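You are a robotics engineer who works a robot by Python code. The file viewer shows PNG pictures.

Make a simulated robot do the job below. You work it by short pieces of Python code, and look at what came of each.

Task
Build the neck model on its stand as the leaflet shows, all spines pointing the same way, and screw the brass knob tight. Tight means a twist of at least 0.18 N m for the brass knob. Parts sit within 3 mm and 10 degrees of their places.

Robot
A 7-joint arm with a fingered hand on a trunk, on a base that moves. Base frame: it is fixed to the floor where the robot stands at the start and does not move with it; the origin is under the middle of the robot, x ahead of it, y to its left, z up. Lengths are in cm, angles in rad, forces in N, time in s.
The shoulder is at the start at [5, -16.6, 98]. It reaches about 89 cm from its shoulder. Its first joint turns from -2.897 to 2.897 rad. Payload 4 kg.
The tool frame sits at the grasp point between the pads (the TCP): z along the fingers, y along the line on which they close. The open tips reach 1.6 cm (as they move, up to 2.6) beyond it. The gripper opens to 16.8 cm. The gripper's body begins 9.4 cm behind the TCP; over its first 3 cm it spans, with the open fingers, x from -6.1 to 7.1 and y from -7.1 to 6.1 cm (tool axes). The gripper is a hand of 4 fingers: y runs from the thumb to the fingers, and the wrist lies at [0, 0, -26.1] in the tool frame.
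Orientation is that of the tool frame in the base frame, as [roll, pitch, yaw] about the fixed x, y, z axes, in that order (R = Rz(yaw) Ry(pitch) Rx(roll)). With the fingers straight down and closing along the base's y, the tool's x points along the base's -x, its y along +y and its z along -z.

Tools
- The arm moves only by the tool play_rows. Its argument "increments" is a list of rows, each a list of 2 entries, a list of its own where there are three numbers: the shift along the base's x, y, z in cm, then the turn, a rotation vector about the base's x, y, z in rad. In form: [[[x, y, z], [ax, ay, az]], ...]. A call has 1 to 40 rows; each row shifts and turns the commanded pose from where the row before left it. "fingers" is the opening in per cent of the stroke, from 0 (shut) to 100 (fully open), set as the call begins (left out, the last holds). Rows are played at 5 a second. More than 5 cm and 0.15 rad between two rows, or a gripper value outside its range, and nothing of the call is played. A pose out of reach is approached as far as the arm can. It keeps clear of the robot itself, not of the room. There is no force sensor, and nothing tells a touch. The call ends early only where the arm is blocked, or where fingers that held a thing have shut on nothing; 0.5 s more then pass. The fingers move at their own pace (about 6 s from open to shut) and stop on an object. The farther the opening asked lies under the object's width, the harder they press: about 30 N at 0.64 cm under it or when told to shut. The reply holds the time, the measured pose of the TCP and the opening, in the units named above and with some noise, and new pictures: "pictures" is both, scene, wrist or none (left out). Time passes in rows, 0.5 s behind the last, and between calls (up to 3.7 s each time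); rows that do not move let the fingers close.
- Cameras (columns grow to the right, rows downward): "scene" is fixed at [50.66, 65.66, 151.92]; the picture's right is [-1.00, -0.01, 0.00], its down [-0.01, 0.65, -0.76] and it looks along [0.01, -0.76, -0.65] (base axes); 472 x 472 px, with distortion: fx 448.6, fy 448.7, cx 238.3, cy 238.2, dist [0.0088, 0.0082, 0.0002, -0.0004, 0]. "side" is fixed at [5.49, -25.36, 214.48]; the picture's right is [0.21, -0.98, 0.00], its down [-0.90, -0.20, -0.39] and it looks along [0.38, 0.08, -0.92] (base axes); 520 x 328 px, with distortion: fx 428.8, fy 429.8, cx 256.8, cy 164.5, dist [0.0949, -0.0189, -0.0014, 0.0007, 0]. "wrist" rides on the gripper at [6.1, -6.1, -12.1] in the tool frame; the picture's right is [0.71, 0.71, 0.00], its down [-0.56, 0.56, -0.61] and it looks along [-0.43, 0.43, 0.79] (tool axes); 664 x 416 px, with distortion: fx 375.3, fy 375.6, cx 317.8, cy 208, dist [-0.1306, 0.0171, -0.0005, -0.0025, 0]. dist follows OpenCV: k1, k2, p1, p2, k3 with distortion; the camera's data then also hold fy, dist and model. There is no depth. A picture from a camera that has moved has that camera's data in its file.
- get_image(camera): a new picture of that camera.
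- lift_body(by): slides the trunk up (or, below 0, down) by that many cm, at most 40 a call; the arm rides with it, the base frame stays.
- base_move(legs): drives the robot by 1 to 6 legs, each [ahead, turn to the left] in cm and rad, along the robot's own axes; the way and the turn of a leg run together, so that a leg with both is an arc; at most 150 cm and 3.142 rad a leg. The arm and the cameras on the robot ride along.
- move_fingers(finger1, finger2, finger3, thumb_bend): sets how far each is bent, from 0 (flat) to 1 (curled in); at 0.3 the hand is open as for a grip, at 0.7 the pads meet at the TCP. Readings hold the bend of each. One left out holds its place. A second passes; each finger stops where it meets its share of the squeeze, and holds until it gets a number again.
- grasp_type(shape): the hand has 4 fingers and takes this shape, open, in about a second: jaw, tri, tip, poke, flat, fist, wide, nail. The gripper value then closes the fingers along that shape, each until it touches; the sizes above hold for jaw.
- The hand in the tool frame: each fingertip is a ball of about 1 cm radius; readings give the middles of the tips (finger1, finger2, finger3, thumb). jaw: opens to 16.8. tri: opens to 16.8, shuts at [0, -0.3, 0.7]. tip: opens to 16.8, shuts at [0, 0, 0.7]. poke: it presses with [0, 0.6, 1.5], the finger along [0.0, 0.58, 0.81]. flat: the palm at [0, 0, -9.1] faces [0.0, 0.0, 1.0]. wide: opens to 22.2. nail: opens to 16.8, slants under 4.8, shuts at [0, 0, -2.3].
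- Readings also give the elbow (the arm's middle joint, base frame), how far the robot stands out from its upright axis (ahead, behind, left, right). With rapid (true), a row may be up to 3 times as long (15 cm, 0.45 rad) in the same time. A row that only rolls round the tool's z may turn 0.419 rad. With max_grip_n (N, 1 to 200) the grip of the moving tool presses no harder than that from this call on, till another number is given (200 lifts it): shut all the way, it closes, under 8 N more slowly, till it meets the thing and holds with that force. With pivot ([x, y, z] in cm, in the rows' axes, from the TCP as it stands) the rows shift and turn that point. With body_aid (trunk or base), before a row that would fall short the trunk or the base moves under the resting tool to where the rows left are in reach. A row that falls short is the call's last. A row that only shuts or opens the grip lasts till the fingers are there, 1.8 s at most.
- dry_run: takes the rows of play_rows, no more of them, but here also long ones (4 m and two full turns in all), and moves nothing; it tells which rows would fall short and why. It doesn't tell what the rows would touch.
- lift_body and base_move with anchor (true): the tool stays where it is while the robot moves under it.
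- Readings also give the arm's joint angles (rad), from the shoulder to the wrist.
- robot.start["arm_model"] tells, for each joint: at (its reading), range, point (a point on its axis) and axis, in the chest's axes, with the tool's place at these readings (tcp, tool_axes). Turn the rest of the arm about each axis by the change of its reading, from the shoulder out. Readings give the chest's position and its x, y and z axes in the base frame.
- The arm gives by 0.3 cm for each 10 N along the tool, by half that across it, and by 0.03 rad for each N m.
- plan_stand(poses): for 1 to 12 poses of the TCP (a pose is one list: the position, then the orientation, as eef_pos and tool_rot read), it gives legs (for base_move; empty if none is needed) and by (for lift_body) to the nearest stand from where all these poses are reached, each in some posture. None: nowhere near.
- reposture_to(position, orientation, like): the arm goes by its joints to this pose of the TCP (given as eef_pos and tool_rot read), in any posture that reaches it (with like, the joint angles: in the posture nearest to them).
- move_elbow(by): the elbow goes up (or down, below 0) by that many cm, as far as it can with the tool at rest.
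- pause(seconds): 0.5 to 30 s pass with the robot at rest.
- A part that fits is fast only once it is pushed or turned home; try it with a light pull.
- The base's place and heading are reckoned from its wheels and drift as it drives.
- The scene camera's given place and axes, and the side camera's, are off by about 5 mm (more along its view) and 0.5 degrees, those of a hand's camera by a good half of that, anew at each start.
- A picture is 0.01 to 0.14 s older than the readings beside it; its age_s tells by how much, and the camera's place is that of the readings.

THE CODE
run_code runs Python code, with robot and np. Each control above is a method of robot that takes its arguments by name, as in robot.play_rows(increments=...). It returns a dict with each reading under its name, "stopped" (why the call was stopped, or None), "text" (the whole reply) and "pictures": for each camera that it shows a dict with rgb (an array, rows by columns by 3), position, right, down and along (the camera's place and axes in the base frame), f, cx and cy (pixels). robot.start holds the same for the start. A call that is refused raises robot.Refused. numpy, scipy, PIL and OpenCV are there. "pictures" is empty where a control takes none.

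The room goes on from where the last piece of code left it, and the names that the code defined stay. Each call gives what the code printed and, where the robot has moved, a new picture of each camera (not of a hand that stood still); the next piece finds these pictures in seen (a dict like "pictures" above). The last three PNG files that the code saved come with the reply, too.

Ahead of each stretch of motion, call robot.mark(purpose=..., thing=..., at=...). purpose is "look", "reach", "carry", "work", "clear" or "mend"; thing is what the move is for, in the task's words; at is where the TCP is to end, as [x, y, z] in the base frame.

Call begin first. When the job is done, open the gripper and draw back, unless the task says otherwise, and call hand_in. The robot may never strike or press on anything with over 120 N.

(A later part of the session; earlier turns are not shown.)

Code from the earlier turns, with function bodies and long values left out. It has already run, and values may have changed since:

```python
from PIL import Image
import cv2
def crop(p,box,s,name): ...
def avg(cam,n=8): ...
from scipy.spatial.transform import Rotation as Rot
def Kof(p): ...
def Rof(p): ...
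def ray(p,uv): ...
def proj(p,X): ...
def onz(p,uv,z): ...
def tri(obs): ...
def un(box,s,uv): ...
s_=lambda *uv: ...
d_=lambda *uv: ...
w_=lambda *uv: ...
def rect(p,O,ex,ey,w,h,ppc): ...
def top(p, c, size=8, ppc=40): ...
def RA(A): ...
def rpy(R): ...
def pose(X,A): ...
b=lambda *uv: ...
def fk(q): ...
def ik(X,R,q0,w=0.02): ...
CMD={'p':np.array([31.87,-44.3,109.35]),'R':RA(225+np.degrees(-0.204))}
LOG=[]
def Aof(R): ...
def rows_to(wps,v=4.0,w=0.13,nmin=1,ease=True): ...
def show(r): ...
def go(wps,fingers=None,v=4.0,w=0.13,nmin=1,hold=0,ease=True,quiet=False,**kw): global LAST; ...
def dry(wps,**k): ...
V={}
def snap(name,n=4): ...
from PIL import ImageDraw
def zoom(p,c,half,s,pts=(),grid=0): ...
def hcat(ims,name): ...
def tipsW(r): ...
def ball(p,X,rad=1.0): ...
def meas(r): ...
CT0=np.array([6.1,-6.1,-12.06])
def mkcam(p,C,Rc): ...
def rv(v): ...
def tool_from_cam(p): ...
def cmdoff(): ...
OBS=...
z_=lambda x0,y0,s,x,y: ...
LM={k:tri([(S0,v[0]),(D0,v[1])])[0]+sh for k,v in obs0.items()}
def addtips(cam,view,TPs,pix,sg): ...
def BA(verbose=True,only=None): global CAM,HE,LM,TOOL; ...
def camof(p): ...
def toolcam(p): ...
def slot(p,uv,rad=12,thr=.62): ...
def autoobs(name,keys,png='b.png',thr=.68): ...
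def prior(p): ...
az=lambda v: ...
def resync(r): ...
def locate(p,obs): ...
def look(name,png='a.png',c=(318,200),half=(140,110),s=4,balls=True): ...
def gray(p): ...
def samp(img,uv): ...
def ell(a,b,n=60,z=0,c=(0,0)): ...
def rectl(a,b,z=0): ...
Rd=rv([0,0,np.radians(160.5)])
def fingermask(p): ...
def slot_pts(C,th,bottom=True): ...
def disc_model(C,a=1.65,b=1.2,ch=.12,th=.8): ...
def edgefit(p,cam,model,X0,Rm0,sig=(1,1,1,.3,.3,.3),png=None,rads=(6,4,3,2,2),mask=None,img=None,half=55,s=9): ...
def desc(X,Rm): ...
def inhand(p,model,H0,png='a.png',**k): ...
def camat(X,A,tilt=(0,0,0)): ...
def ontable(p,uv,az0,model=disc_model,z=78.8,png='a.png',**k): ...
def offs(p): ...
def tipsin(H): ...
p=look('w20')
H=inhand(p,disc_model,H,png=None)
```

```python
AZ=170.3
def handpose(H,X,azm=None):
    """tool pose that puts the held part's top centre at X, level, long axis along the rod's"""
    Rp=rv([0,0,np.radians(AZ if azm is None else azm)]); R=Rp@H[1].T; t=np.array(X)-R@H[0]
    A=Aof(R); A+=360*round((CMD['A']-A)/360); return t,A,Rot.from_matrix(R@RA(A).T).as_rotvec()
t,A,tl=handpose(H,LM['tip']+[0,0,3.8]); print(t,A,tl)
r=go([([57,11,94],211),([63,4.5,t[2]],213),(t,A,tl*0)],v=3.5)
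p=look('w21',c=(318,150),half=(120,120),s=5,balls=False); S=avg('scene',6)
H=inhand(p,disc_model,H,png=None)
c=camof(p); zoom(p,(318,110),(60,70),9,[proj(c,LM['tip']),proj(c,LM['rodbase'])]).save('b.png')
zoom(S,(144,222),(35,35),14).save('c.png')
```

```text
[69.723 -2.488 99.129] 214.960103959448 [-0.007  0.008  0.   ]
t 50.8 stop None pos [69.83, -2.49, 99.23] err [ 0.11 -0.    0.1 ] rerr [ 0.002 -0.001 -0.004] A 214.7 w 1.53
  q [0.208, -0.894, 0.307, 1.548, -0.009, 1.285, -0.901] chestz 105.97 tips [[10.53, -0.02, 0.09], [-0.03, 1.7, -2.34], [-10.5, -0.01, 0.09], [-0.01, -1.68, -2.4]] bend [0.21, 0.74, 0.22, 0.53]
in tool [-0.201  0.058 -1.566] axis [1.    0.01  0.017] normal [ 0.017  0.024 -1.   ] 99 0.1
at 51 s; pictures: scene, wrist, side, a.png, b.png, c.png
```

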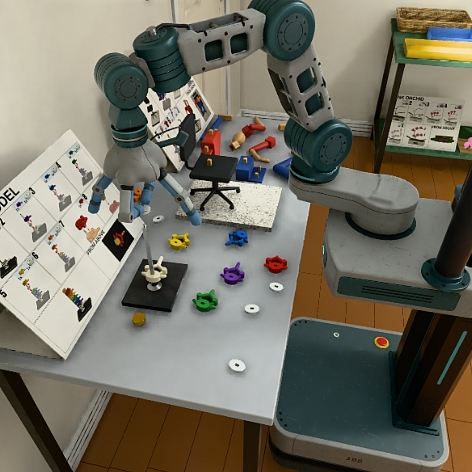

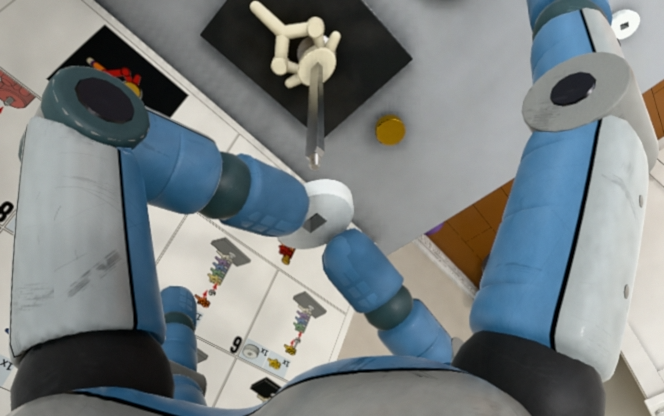

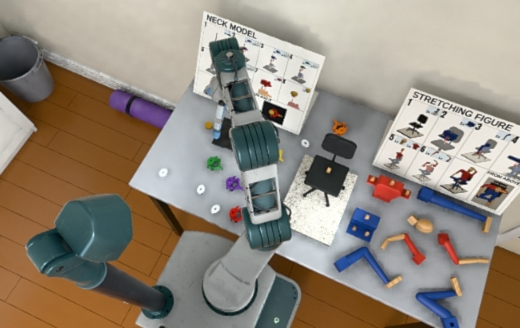

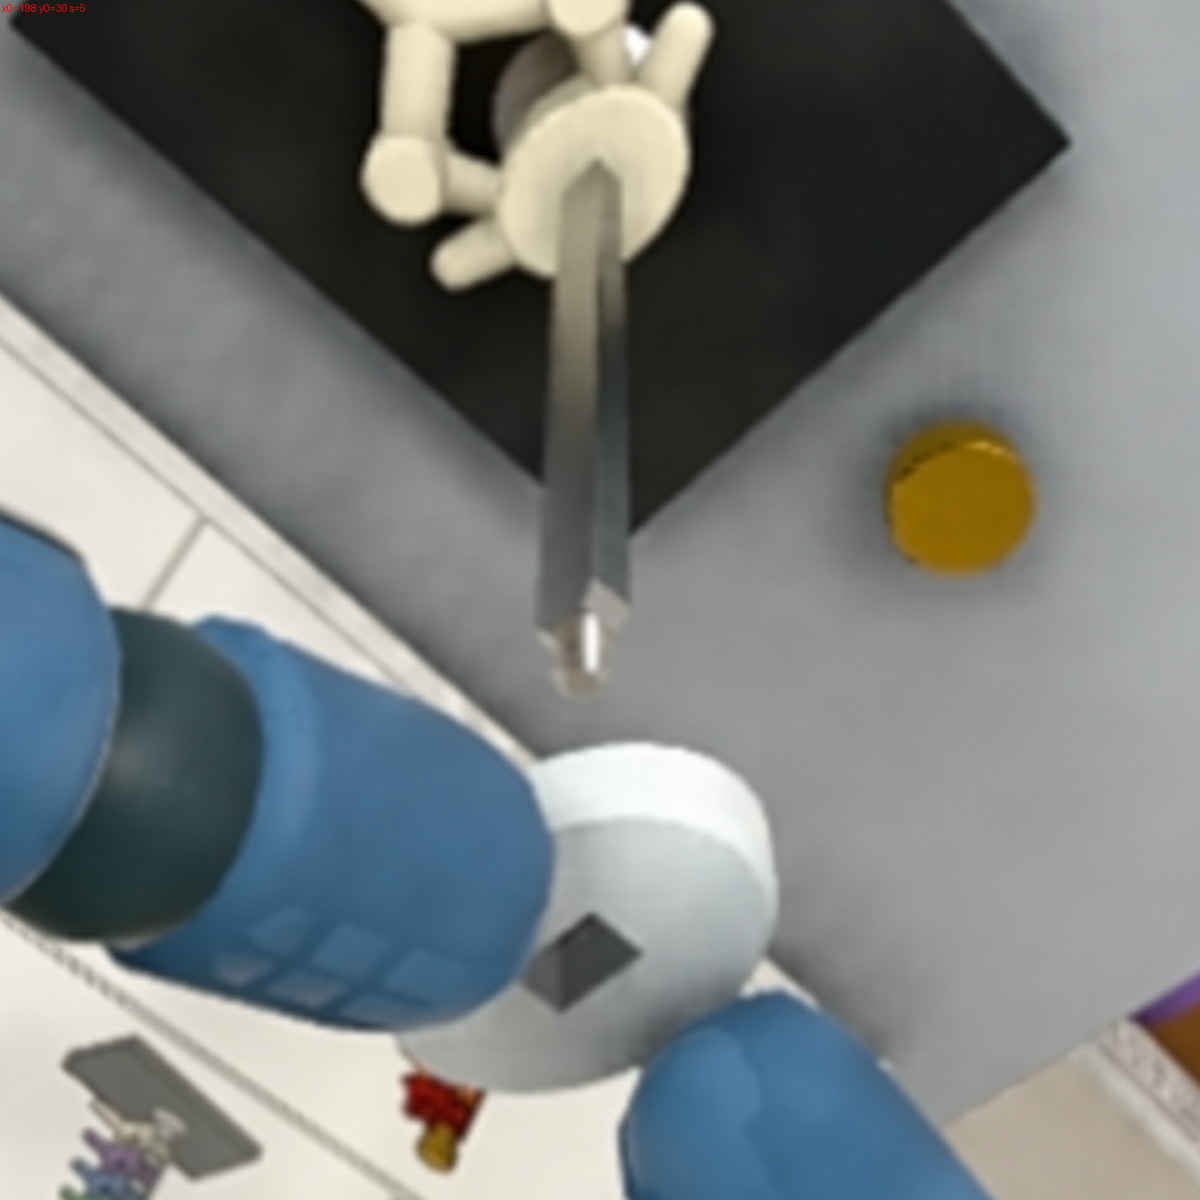

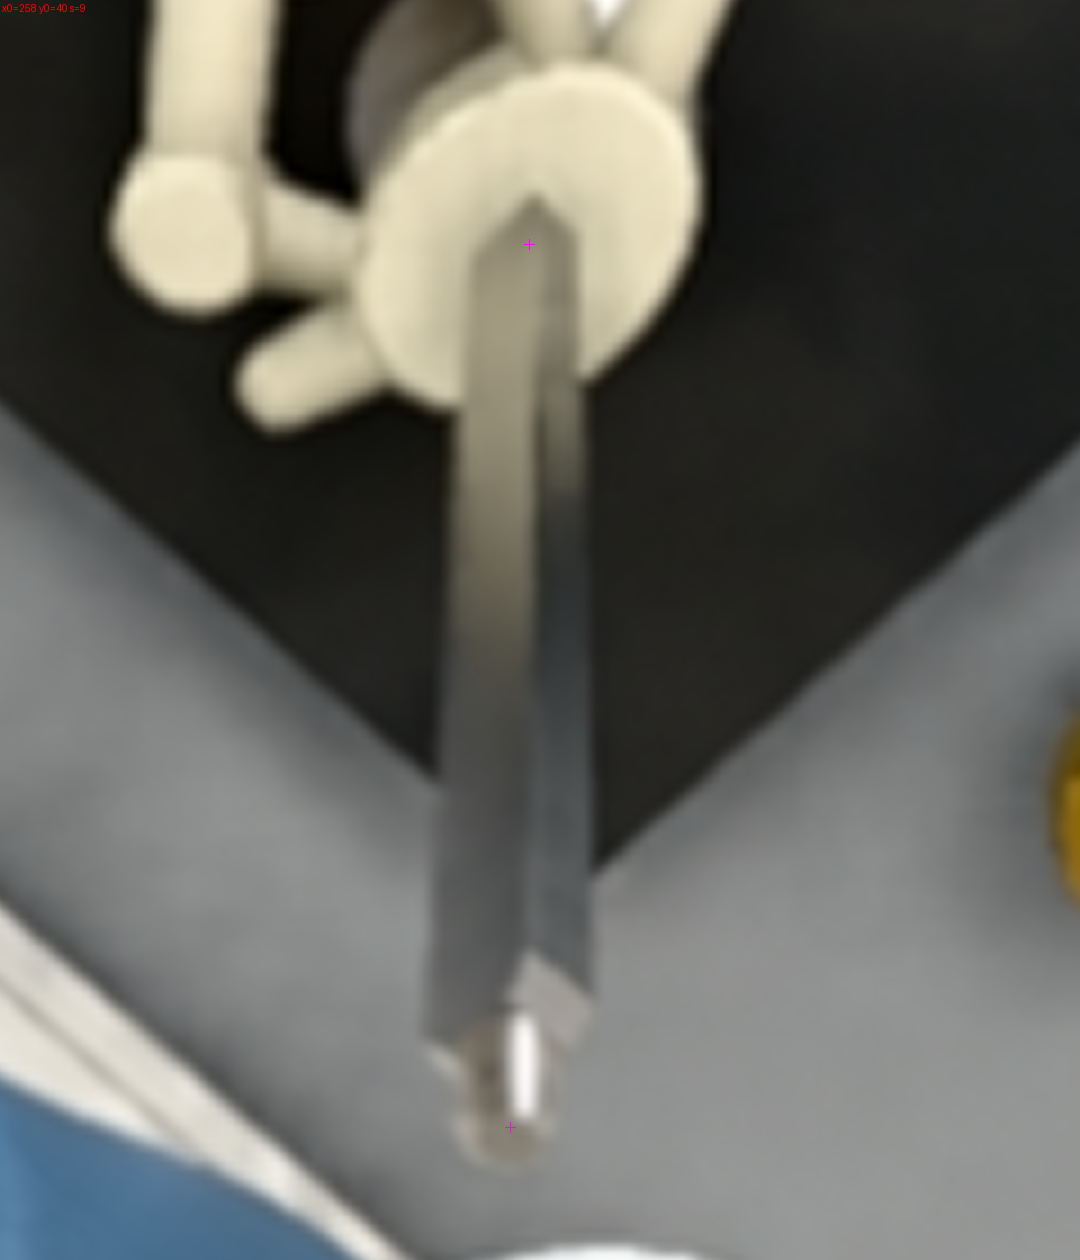

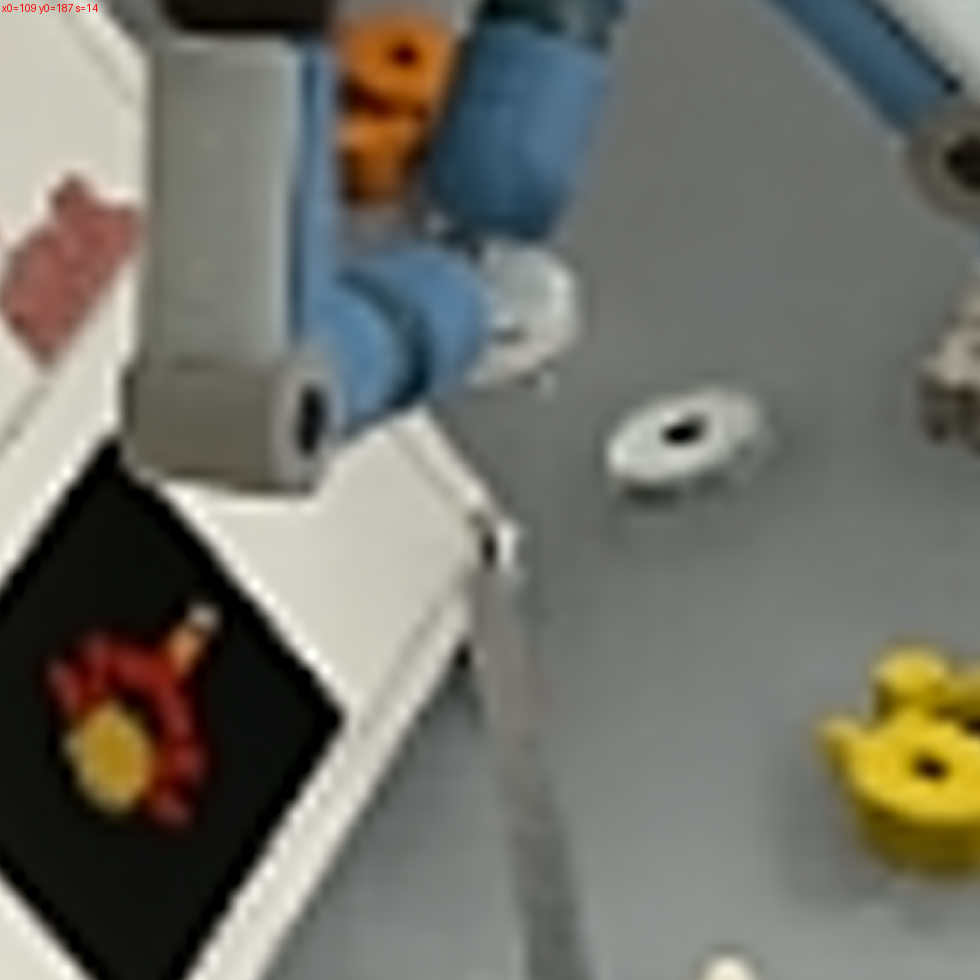

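```python
p=V['w21']; p['contact']=True
OBS['w21']=dict(tip=z_(258,40,9,505,1135),rodbase=z_(258,40,9,526,242),c2=z_(198,30,5,1072,143),c4=z_(198,30,5,10,24),knob=z_(198,30,5,961,507))
autoobs('w21',['dD'],png=None)
for v in ('w2','w3','w4','w5'): V[v]['contact']=True
BA(only=['w2','w21','tip','rodbase','dC2','knob','purple','c2','c4'])
c=CAM['w21']
for z in (95.9,96.0,96.1,96.2):
    Q=[onz(c,z_(258,40,9,*u),z) for u in [(421,1046),(532,951),(599,1004)]]
    print(z,(Q[0]+Q[2])/2,np.linalg.norm(Q[0]-Q[1]),np.linalg.norm(Q[2]-Q[1]),az(Q[1]-Q[0]))
for v in ('w3','w4','w5','w8','w9','w10'):
    k='dC' if 'dC' in OBS[v] else 'dC2'
    X,Rm,i=edgefit(V[v],CAM[v],disc_model,LM[k],Rd,sig=(1,1,1,.002,.002,.3)); print(v,desc(X,Rm),np.linalg.norm(LM[k]-CAM[v]['position'])/np.linalg.norm(X-CAM[v]['position']))
```

```text
dD [624.069  25.369] [-1.348 -0.098]
cost 38.4 300 135 HE [ 0.079  0.081  0.244 -0.002 -0.01  -0.003] sd [0.048 0.044 0.079 0.001 0.002 0.001]
w2 [-0.049 -0.003 -0.07  -0.     0.001  0.   ] max c3 0.52
w21 [-0.023  0.032  0.015  0.001  0.    -0.   ] max rodbase 0.52
purple [53.095 -5.218 79.503] [0.052 0.052 0.077]
knob [71.821  7.084 79.811] [0.068 0.057 0.101]
tip [69.991 -2.441 96.839] [0.062 0.05  0.096]
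rodbase [69.986 -2.44  83.114] [0.064 0.052 0.137]
c2 [65.664  4.334 79.295] [0.057 0.052 0.09 ]
c4 [ 74.065 -11.144  79.295] [0.075 0.067 0.091]
dC2 [54.144 12.176 78.81 ] [0.045 0.037 0.08 ]
95.9 [69.928 -2.471 95.9  ] 0.7992281465460976 0.45901750705895755 169.0350712471962
96.0 [69.879 -2.503 96.   ] 0.7939253191194116 0.45597195537727286 169.0350712471962
96.1 [69.83  -2.536 96.1  ] 0.7886224916927397 0.45292640369559156 169.03507124719633
96.2 [69.781 -2.568 96.2  ] 0.7833196642660535 0.44988085201391026 169.03507124719636
w3 X [54.216 12.09  78.251] az 162.1 normal [-0.     0.062] 0.9694937256348686
w4 X [54.055 12.157 78.657] az 159.5 normal [0.01  0.001] 0.9888624012271343
w5 X [54.013 12.178 78.755] az 159.1 normal [0.023 0.   ] 0.9949356752661157
w8 X [54.224 12.148 78.703] az 159.4 normal [0.005 0.   ] 0.9912528885555328
w9 X [54.198 12.199 78.74 ] az 160.4 normal [ 0.022 -0.   ] 0.9945812601168468
w10 X [54.191 12.186 78.764] az 161.0 normal [ 0.002 -0.026] 0.9952378672601525
at 51 s; pictures: none, as the robot has not moved
```

```python
def rescale(H,s=.993):
    C=CT0+HE[:3]; return C+s*(H[0]-C),H[1]
FEAT={}
def addfeat(name,view,X,half=1.2,ex=(1,0,0),ey=(0,1,0),cam=None): FEAT[name]=(V[view],cam or CAM[view],np.array(X,float),half,np.array(ex,float),np.array(ey,float))
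for k in ('c2','c4'): addfeat(k,'w21',LM[k],1.2)
addfeat('knob','w21',LM['knob'],1.6)
addfeat('pillar','w21',onz(CAM['w21'],z_(258,40,9,190,235),83.1),.8)
def matchf(p,c,name):
    pr,cr,X,half,ex,ey=FEAT[name]; ppc=30; m=.5
    def patch(q,cam,h):
        n=int(round(h*ppc)); a=np.arange(-n,n+1)/ppc; uu,vv=np.meshgrid(a,a); U=proj(cam,X+uu[...,None]*ex+vv[...,None]*ey)
        return samp(gray(q),U).astype(np.float32),U
    T,_=patch(pr,cr,half); I,U=patch(p,c,half+m)
    if U[...,0].min()<-5 or U[...,1].min()<-5 or U[...,0].max()>668 or U[...,1].max()>420: return None
    M=cv2.matchTemplate(I,T,cv2.TM_CCOEFF_NORMED); j,i=np.unravel_index(M.argmax(),M.shape)
    if M.max()<.9 or i in(0,M.shape[1]-1) or j in (0,M.shape[0]-1): return None
    par=lambda a,b,c_: .5*(a-c_)/(a-2*b+c_)
    dx=(i+par(*M[j,i-1:i+2])-(M.shape[1]-1)/2)/ppc; dy=(j+par(*M[j-1:j+2,i])-(M.shape[0]-1)/2)/ppc
    return proj(c,X+dx*ex+dy*ey)
def where(p,extra=()):
    p['contact']=True; c=camof(p); obs=[(FEAT[k][2],u,k) for k in FEAT for u in [matchf(p,c,k)] if u is not None]
    o=[x[:2] for x in obs]+list(extra)
    if not o: t,R=prior(p); print('no features'); return t,R,c
    t,R,c=locate(p,o); print('feat',[(k,np.round(proj(c,X)-u,1).tolist()) for X,u,k in obs],'t',t,'prior d',t-prior(p)[0]); return t,R,c
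TIP=LM['tip'].copy()
def miss(t,R,H,th=.8):
    Rp=R@H[1]; Xb=t+R@H[0]-Rp[:,2]*th; d=rv([0,0,-np.radians(AZ)])@(Xb-TIP)
    print('hole bottom - tip (long, narrow, up)',d,'az %.1f'%az(Rp[:,0]),'tilt',Rp[:2,2]); return Xb-TIP
def rodlines(c,z1=95.78):
    Q=rectl(.4,.23)@rv([0,0,np.radians(AZ)]).T+[TIP[0],TIP[1],0]
    return [proj(c,np.array([q+[0,0,z] for z in np.linspace(83.1,z1,12)])) for q in Q[:4]]+[proj(c,Q+[0,0,z1]),proj(c,TIP)]
Hd=rescale((np.array([-.21,.055,-1.545]),rv([0,-.012,0])@np.diag([1.,-1,-1])))
t,R=TOOL['w21']; e=miss(t,R,Hd)
r=go([(CMD['p']-e+[0,0,.25],215.1)],v=1.)
p=snap('w22'); t,R,c=where(p); e=miss(t,R,Hd); H=inhand(p,disc_model,H,png=None)
zoom(p,(318,160),(70,100),6,rodlines(c)).save('a.png')
```

```text
hole bottom - tip (long, narrow, up) [0.07  0.092 3.154] az 169.6 tilt [-0.012 -0.001]
t 52.0 stop None pos [69.97, -2.37, 96.26] err [0.16 0.04 0.03] rerr [ 0.003 -0.     0.002] A 215.2 w 1.54
  q [0.218, -0.911, 0.342, 1.6, -0.003, 1.197, -0.909] chestz 105.97 tips [[11.19, 0.01, -0.33], [-0.03, 1.7, -2.34], [-11.03, 0.03, -0.26], [-0.01, -1.68, -2.4]] bend [0.16, 0.74, 0.16, 0.53]
feat [('c2', [-0.0, 0.0]), ('c4', [-0.1, -0.0]), ('knob', [0.1, 0.1]), ('pillar', [0.1, -0.1])] t [69.88  -2.387 96.242] prior d [-0.075  0.023  0.041]
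hole bottom - tip (long, narrow, up) [-0.058 -0.044  0.22 ] az 170.2 tilt [-0.011 -0.   ]
in tool [-0.199  0.055 -1.576] axis [ 1.    -0.016  0.004] normal [ 0.004  0.011 -1.   ] 92 0.1
at 52 s; pictures: scene, wrist, side, a.png
```

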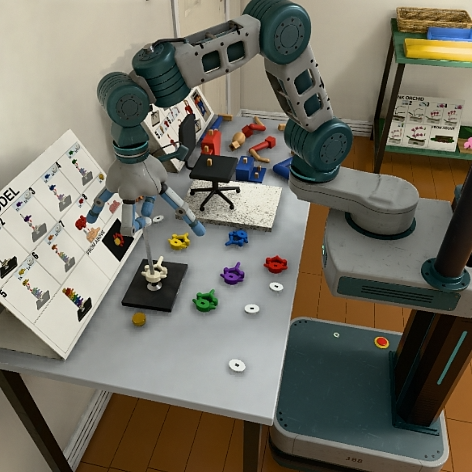

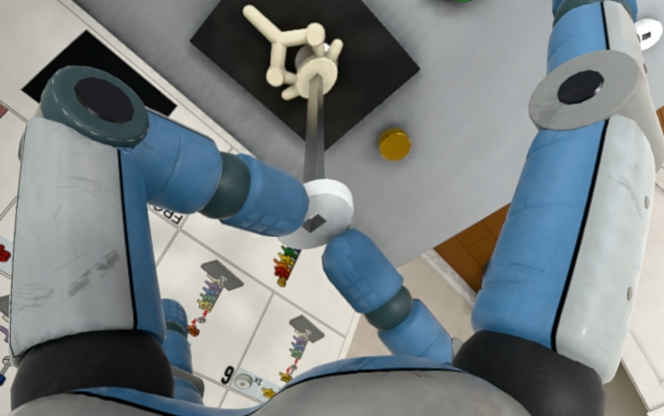

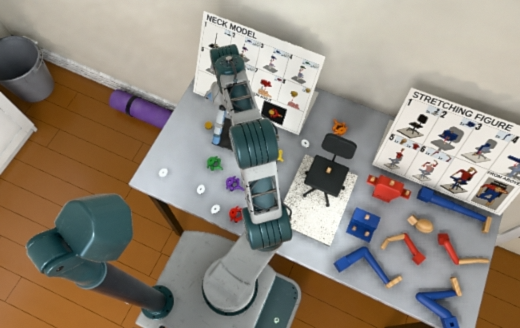

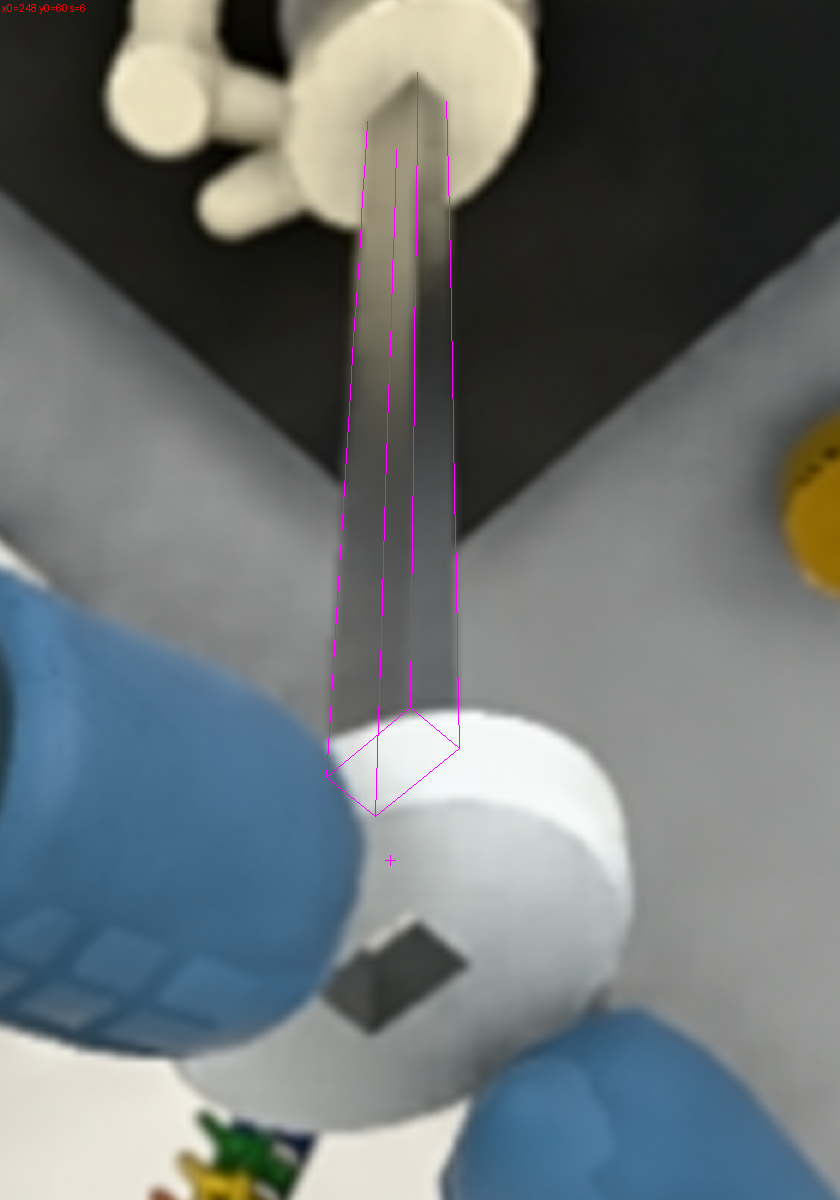

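```python
r=go([(CMD['p']-e+[0,0,-.88],215.1)],v=.4)
p=snap('w23'); t,R,c=where(p); e=miss(t,R,Hd); H=inhand(p,disc_model,H,png=None)
hcat([zoom(p,(316,205),(45,55),8,rodlines(c)),zoom(p,(316,220),(25,27),16)],'a.png')
```

```text
t 53.3 stop None pos [69.94, -2.44, 95.21] err [0.2  0.   0.08] rerr [ 0.002 -0.002  0.002] A 215.2 w 1.54
  q [0.225, -0.918, 0.353, 1.625, -0.003, 1.162, -0.908] chestz 105.97 tips [[11.19, 0.01, -0.33], [-0.03, 1.7, -2.34], [-11.03, 0.03, -0.26], [-0.01, -1.68, -2.4]] bend [0.16, 0.74, 0.16, 0.53]
feat [('c2', [0.1, -0.0]), ('c4', [-0.1, -0.0]), ('knob', [-0.1, 0.0]), ('pillar', [0.1, -0.0])] t [69.787 -2.435 95.194] prior d [-0.07  -0.006 -0.016]
hole bottom - tip (long, narrow, up) [ 0.027  0.019 -0.828] az 170.2 tilt [-0.013 -0.   ]
in tool [-0.213  0.069 -1.552] axis [ 1.    -0.019  0.009] normal [ 0.009 -0.001 -1.   ] 94 0.11
at 53 s; pictures: scene, wrist, side, a.png
```

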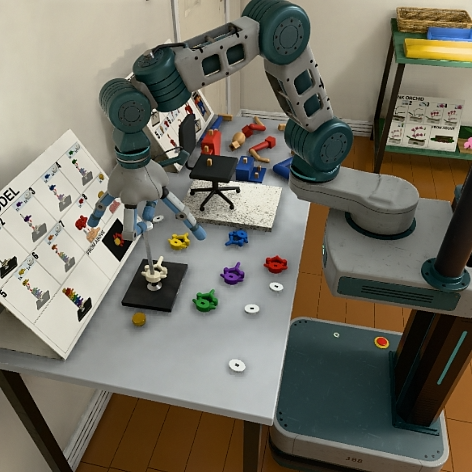

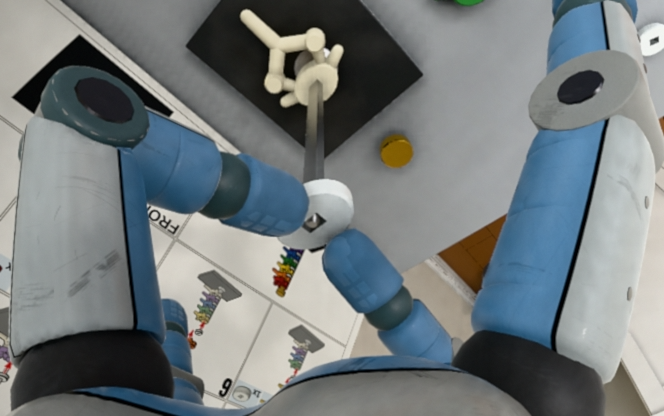

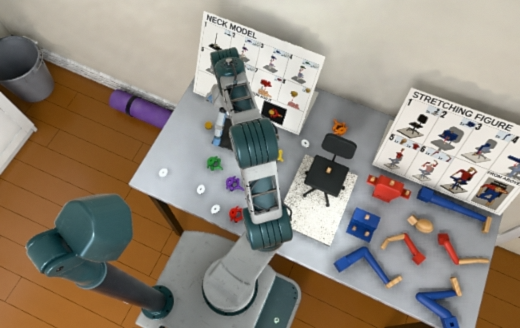

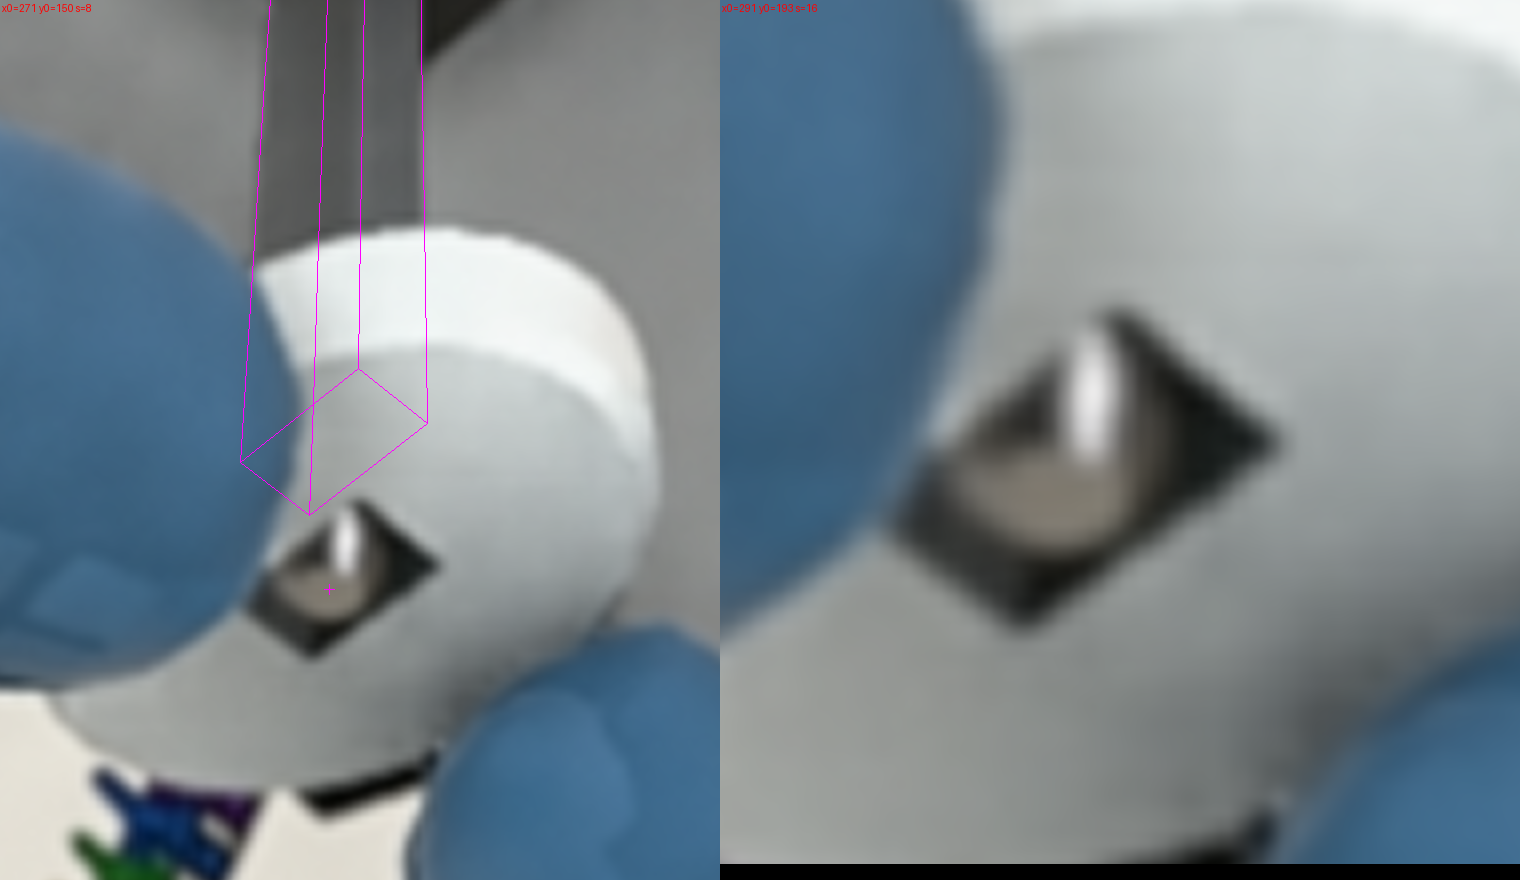

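```python
r=go([(CMD['p']+[.015,0.008,-.7],215.1)],v=.25)
p=snap('w24'); t,R,c=where(p); e=miss(t,R,Hd)
hcat([zoom(p,(316,205),(45,55),8,rodlines(c)),zoom(p,(316,225),(25,27),16)],'a.png')
```

```text
t 54.3 stop None pos [69.99, -2.43, 94.65] err [0.23 0.   0.22] rerr [ 0.003 -0.     0.002] A 215.2 w 1.54
  q [0.227, -0.92, 0.363, 1.634, -0.003, 1.143, -0.908] chestz 105.97 tips [[11.19, 0.01, -0.33], [-0.03, 1.7, -2.34], [-11.03, 0.03, -0.26], [-0.01, -1.68, -2.4]] bend [0.16, 0.74, 0.16, 0.53]
feat [('c2', [-0.1, -0.2]), ('c4', [0.0, -0.1]), ('knob', [-0.0, 0.2]), ('pillar', [0.2, -0.0])] t [69.835 -2.411 94.549] prior d [-0.117  0.048 -0.036]
hole bottom - tip (long, narrow, up) [-0.018 -0.013 -1.473] az 170.2 tilt [-0.011 -0.   ]
at 54 s; pictures: scene, wrist, side, a.png
```

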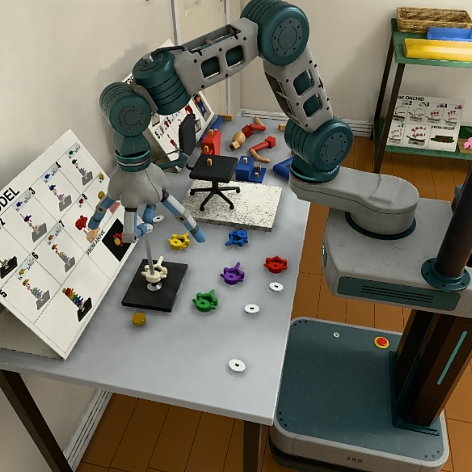

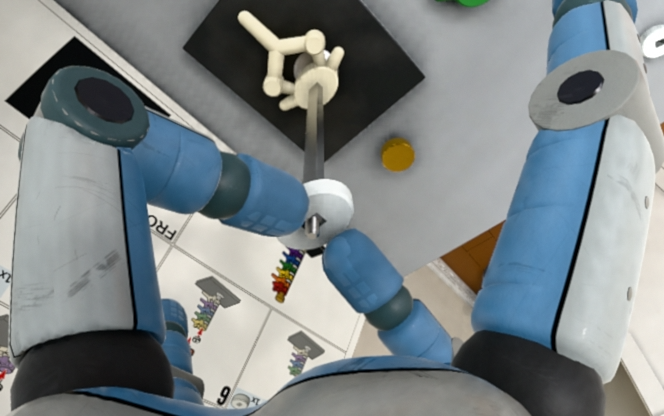

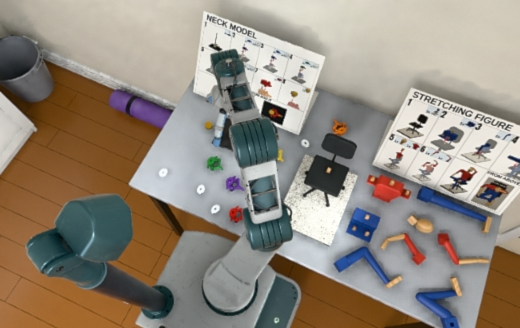

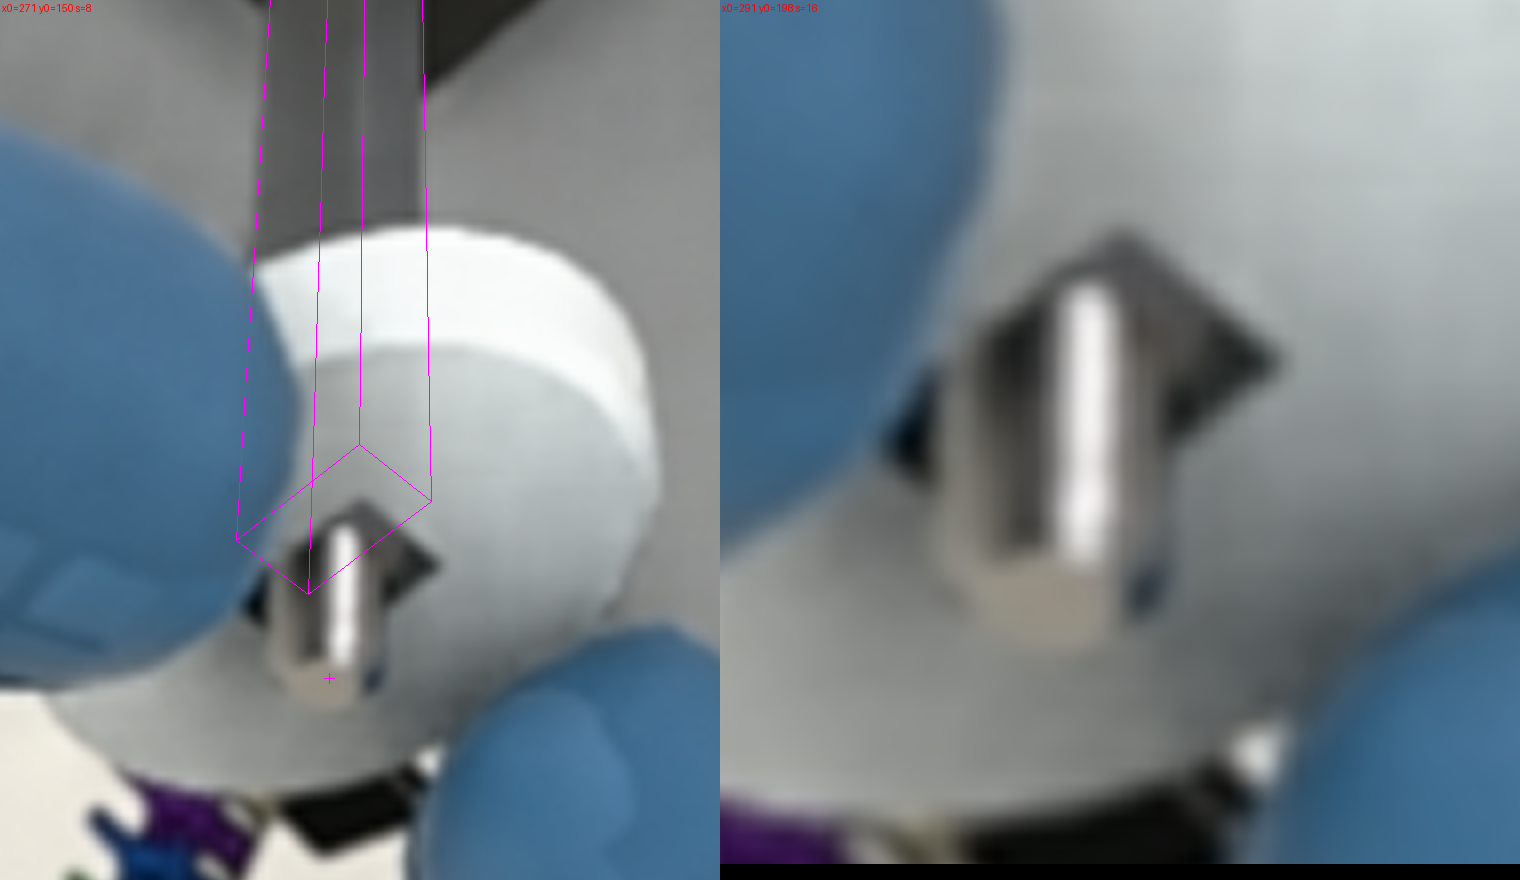

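```python
ROD_CMD=CMD['p'].copy()
r=go([(np.r_[CMD['p'][:2],88.6],215.1)],v=1.)
p=snap('w25'); t,R,c=where(p); e=miss(t,R,Hd)
robot.mark(purpose='clear',thing='first white disc',at=[69.8,-2.4,100])
r=go([(CMD['p'],215.1)],fingers=22,hold=1,max_grip_n=200)
q=snap('w26'); S=avg('scene',4)
hcat([zoom(p,(316,215),(80,140),3),zoom(q,(316,215),(80,140),3),zoom(S,(150,255),(35,45),9)],'a.png')
```

```text
t 56.3 stop None pos [69.86, -2.52, 88.64] err [ 0.1  -0.09  0.04] rerr [ 0.003 -0.     0.002] A 215.2 w 1.57
  q [0.241, -0.939, 0.452, 1.717, -0.002, 0.97, -0.904] chestz 105.97 tips [[11.19, 0.01, -0.33], [0.0, 1.7, -2.41], [-11.03, 0.03, -0.26], [-0.01, -1.68, -2.4]] bend [0.16, 0.74, 0.16, 0.53]
feat [('c2', [0.1, 0.0]), ('c4', [0.0, -0.2]), ('knob', [0.1, -0.3]), ('pillar', [-0.1, 0.5])] t [69.805 -2.428 88.677] prior d [0.024 0.061 0.055]
hole bottom - tip (long, narrow, up) [ 0.01   0.008 -7.345] az 170.2 tilt [-0.012  0.   ]
t 57.6 stop None pos [69.86, -2.52, 88.65] err [ 0.1  -0.09  0.05] rerr [ 0.003 -0.     0.002] A 215.2 w 3.67
  q [0.241, -0.939, 0.452, 1.717, -0.002, 0.97, -0.904] chestz 105.97 tips [[12.3, -0.02, -1.19], [-0.03, 2.75, -2.29], [-12.43, -0.02, -1.25], [0.01, -2.79, -2.34]] bend [0.05, 0.68, 0.05, 0.45]
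at 58 s; pictures: scene, wrist, side, a.png
```

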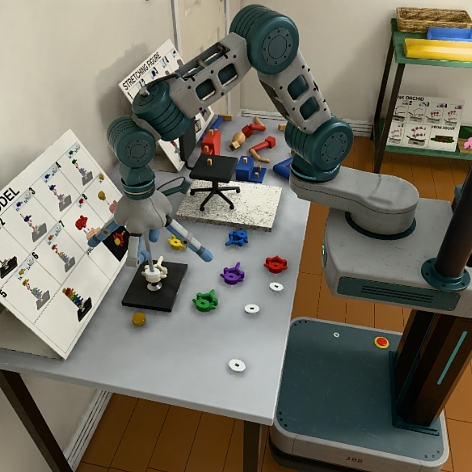

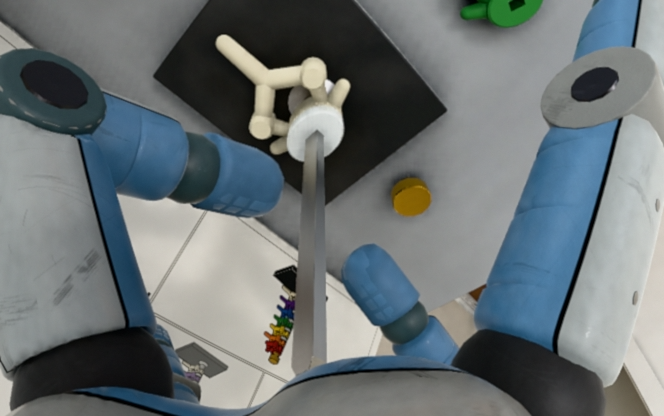

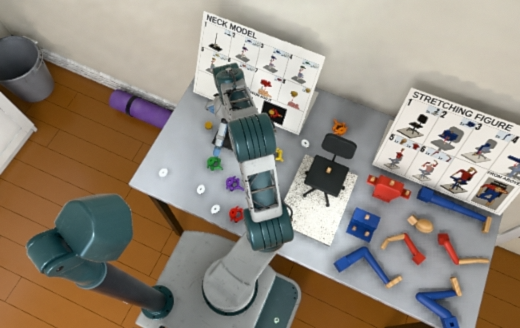

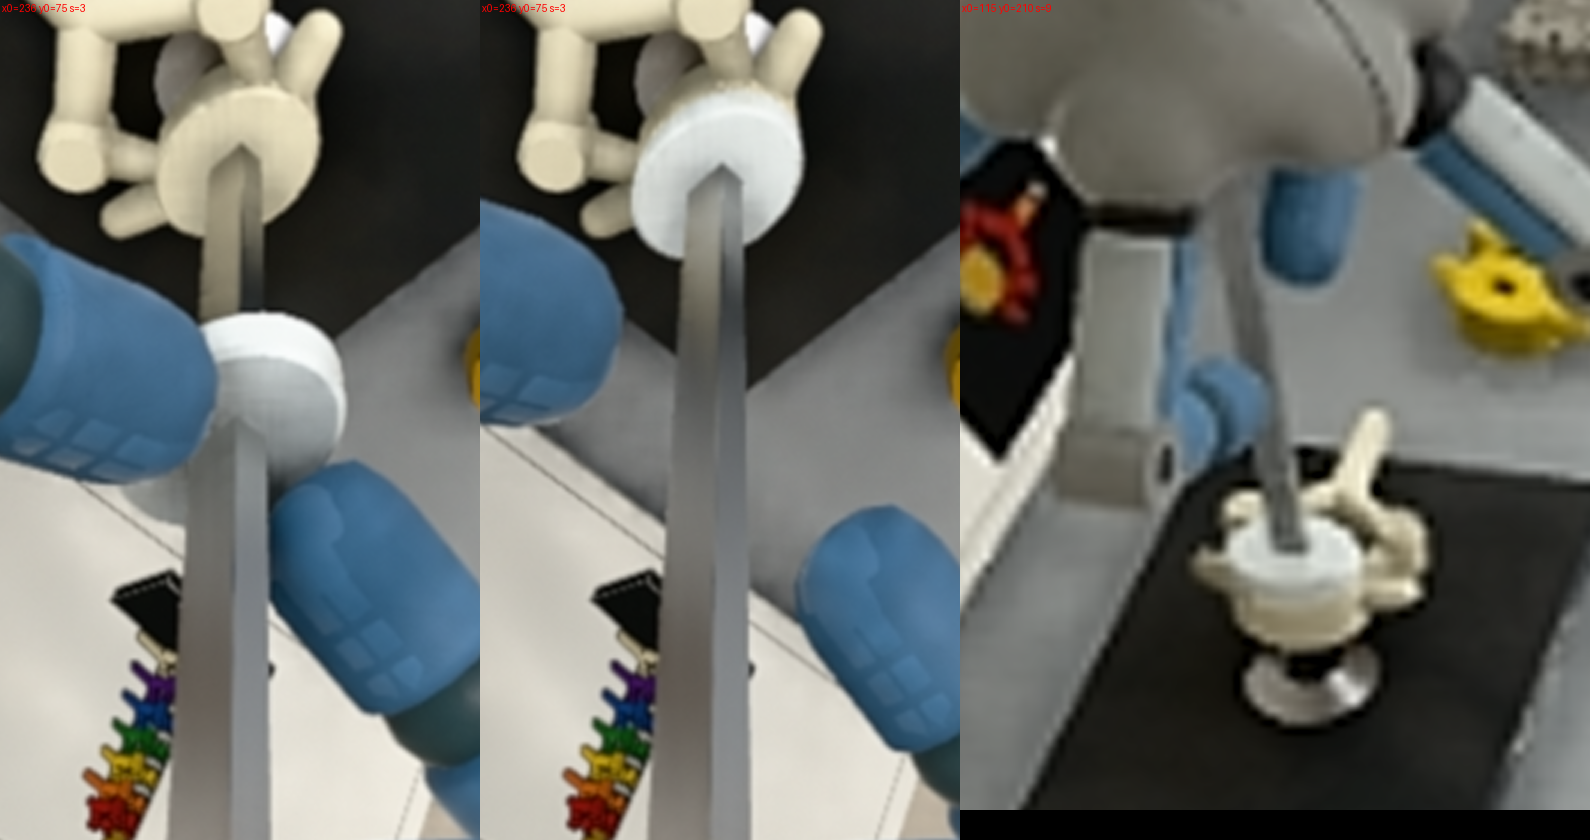

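```python
CAM['w25']=c
def parttop(p,X,azl,ppc=70):
    a=np.radians(azl); ex=np.array([np.cos(a),np.sin(a),0]); ey=np.array([-np.sin(a),np.cos(a),0])
    im=Image.fromarray(rect(p,X-4*ex+7*ey,ex,-ey,8,9.5,ppc)); d=ImageDraw.Draw(im)
    for i in range(9):
        for j in range(10): d.ellipse([i*ppc-1.5,j*ppc-1.5,i*ppc+1.5,j*ppc+1.5],fill=(255,0,0))
    return im
hcat([parttop(CAM['w25'],LM['rodbase'],AZ,65),parttop(CAM['w2'],LM['purple'],160,65),parttop(CAM['w2'],LM['green'],152,65)],'a.png')
p=V['w25']; zoom(p,(290,95),(85,75),8).save('b.png')
zoom(V['w2'],(318,215),(45,35),14).save('c.png')
```

```text
at 58 s; pictures: a.png, b.png, c.png
```

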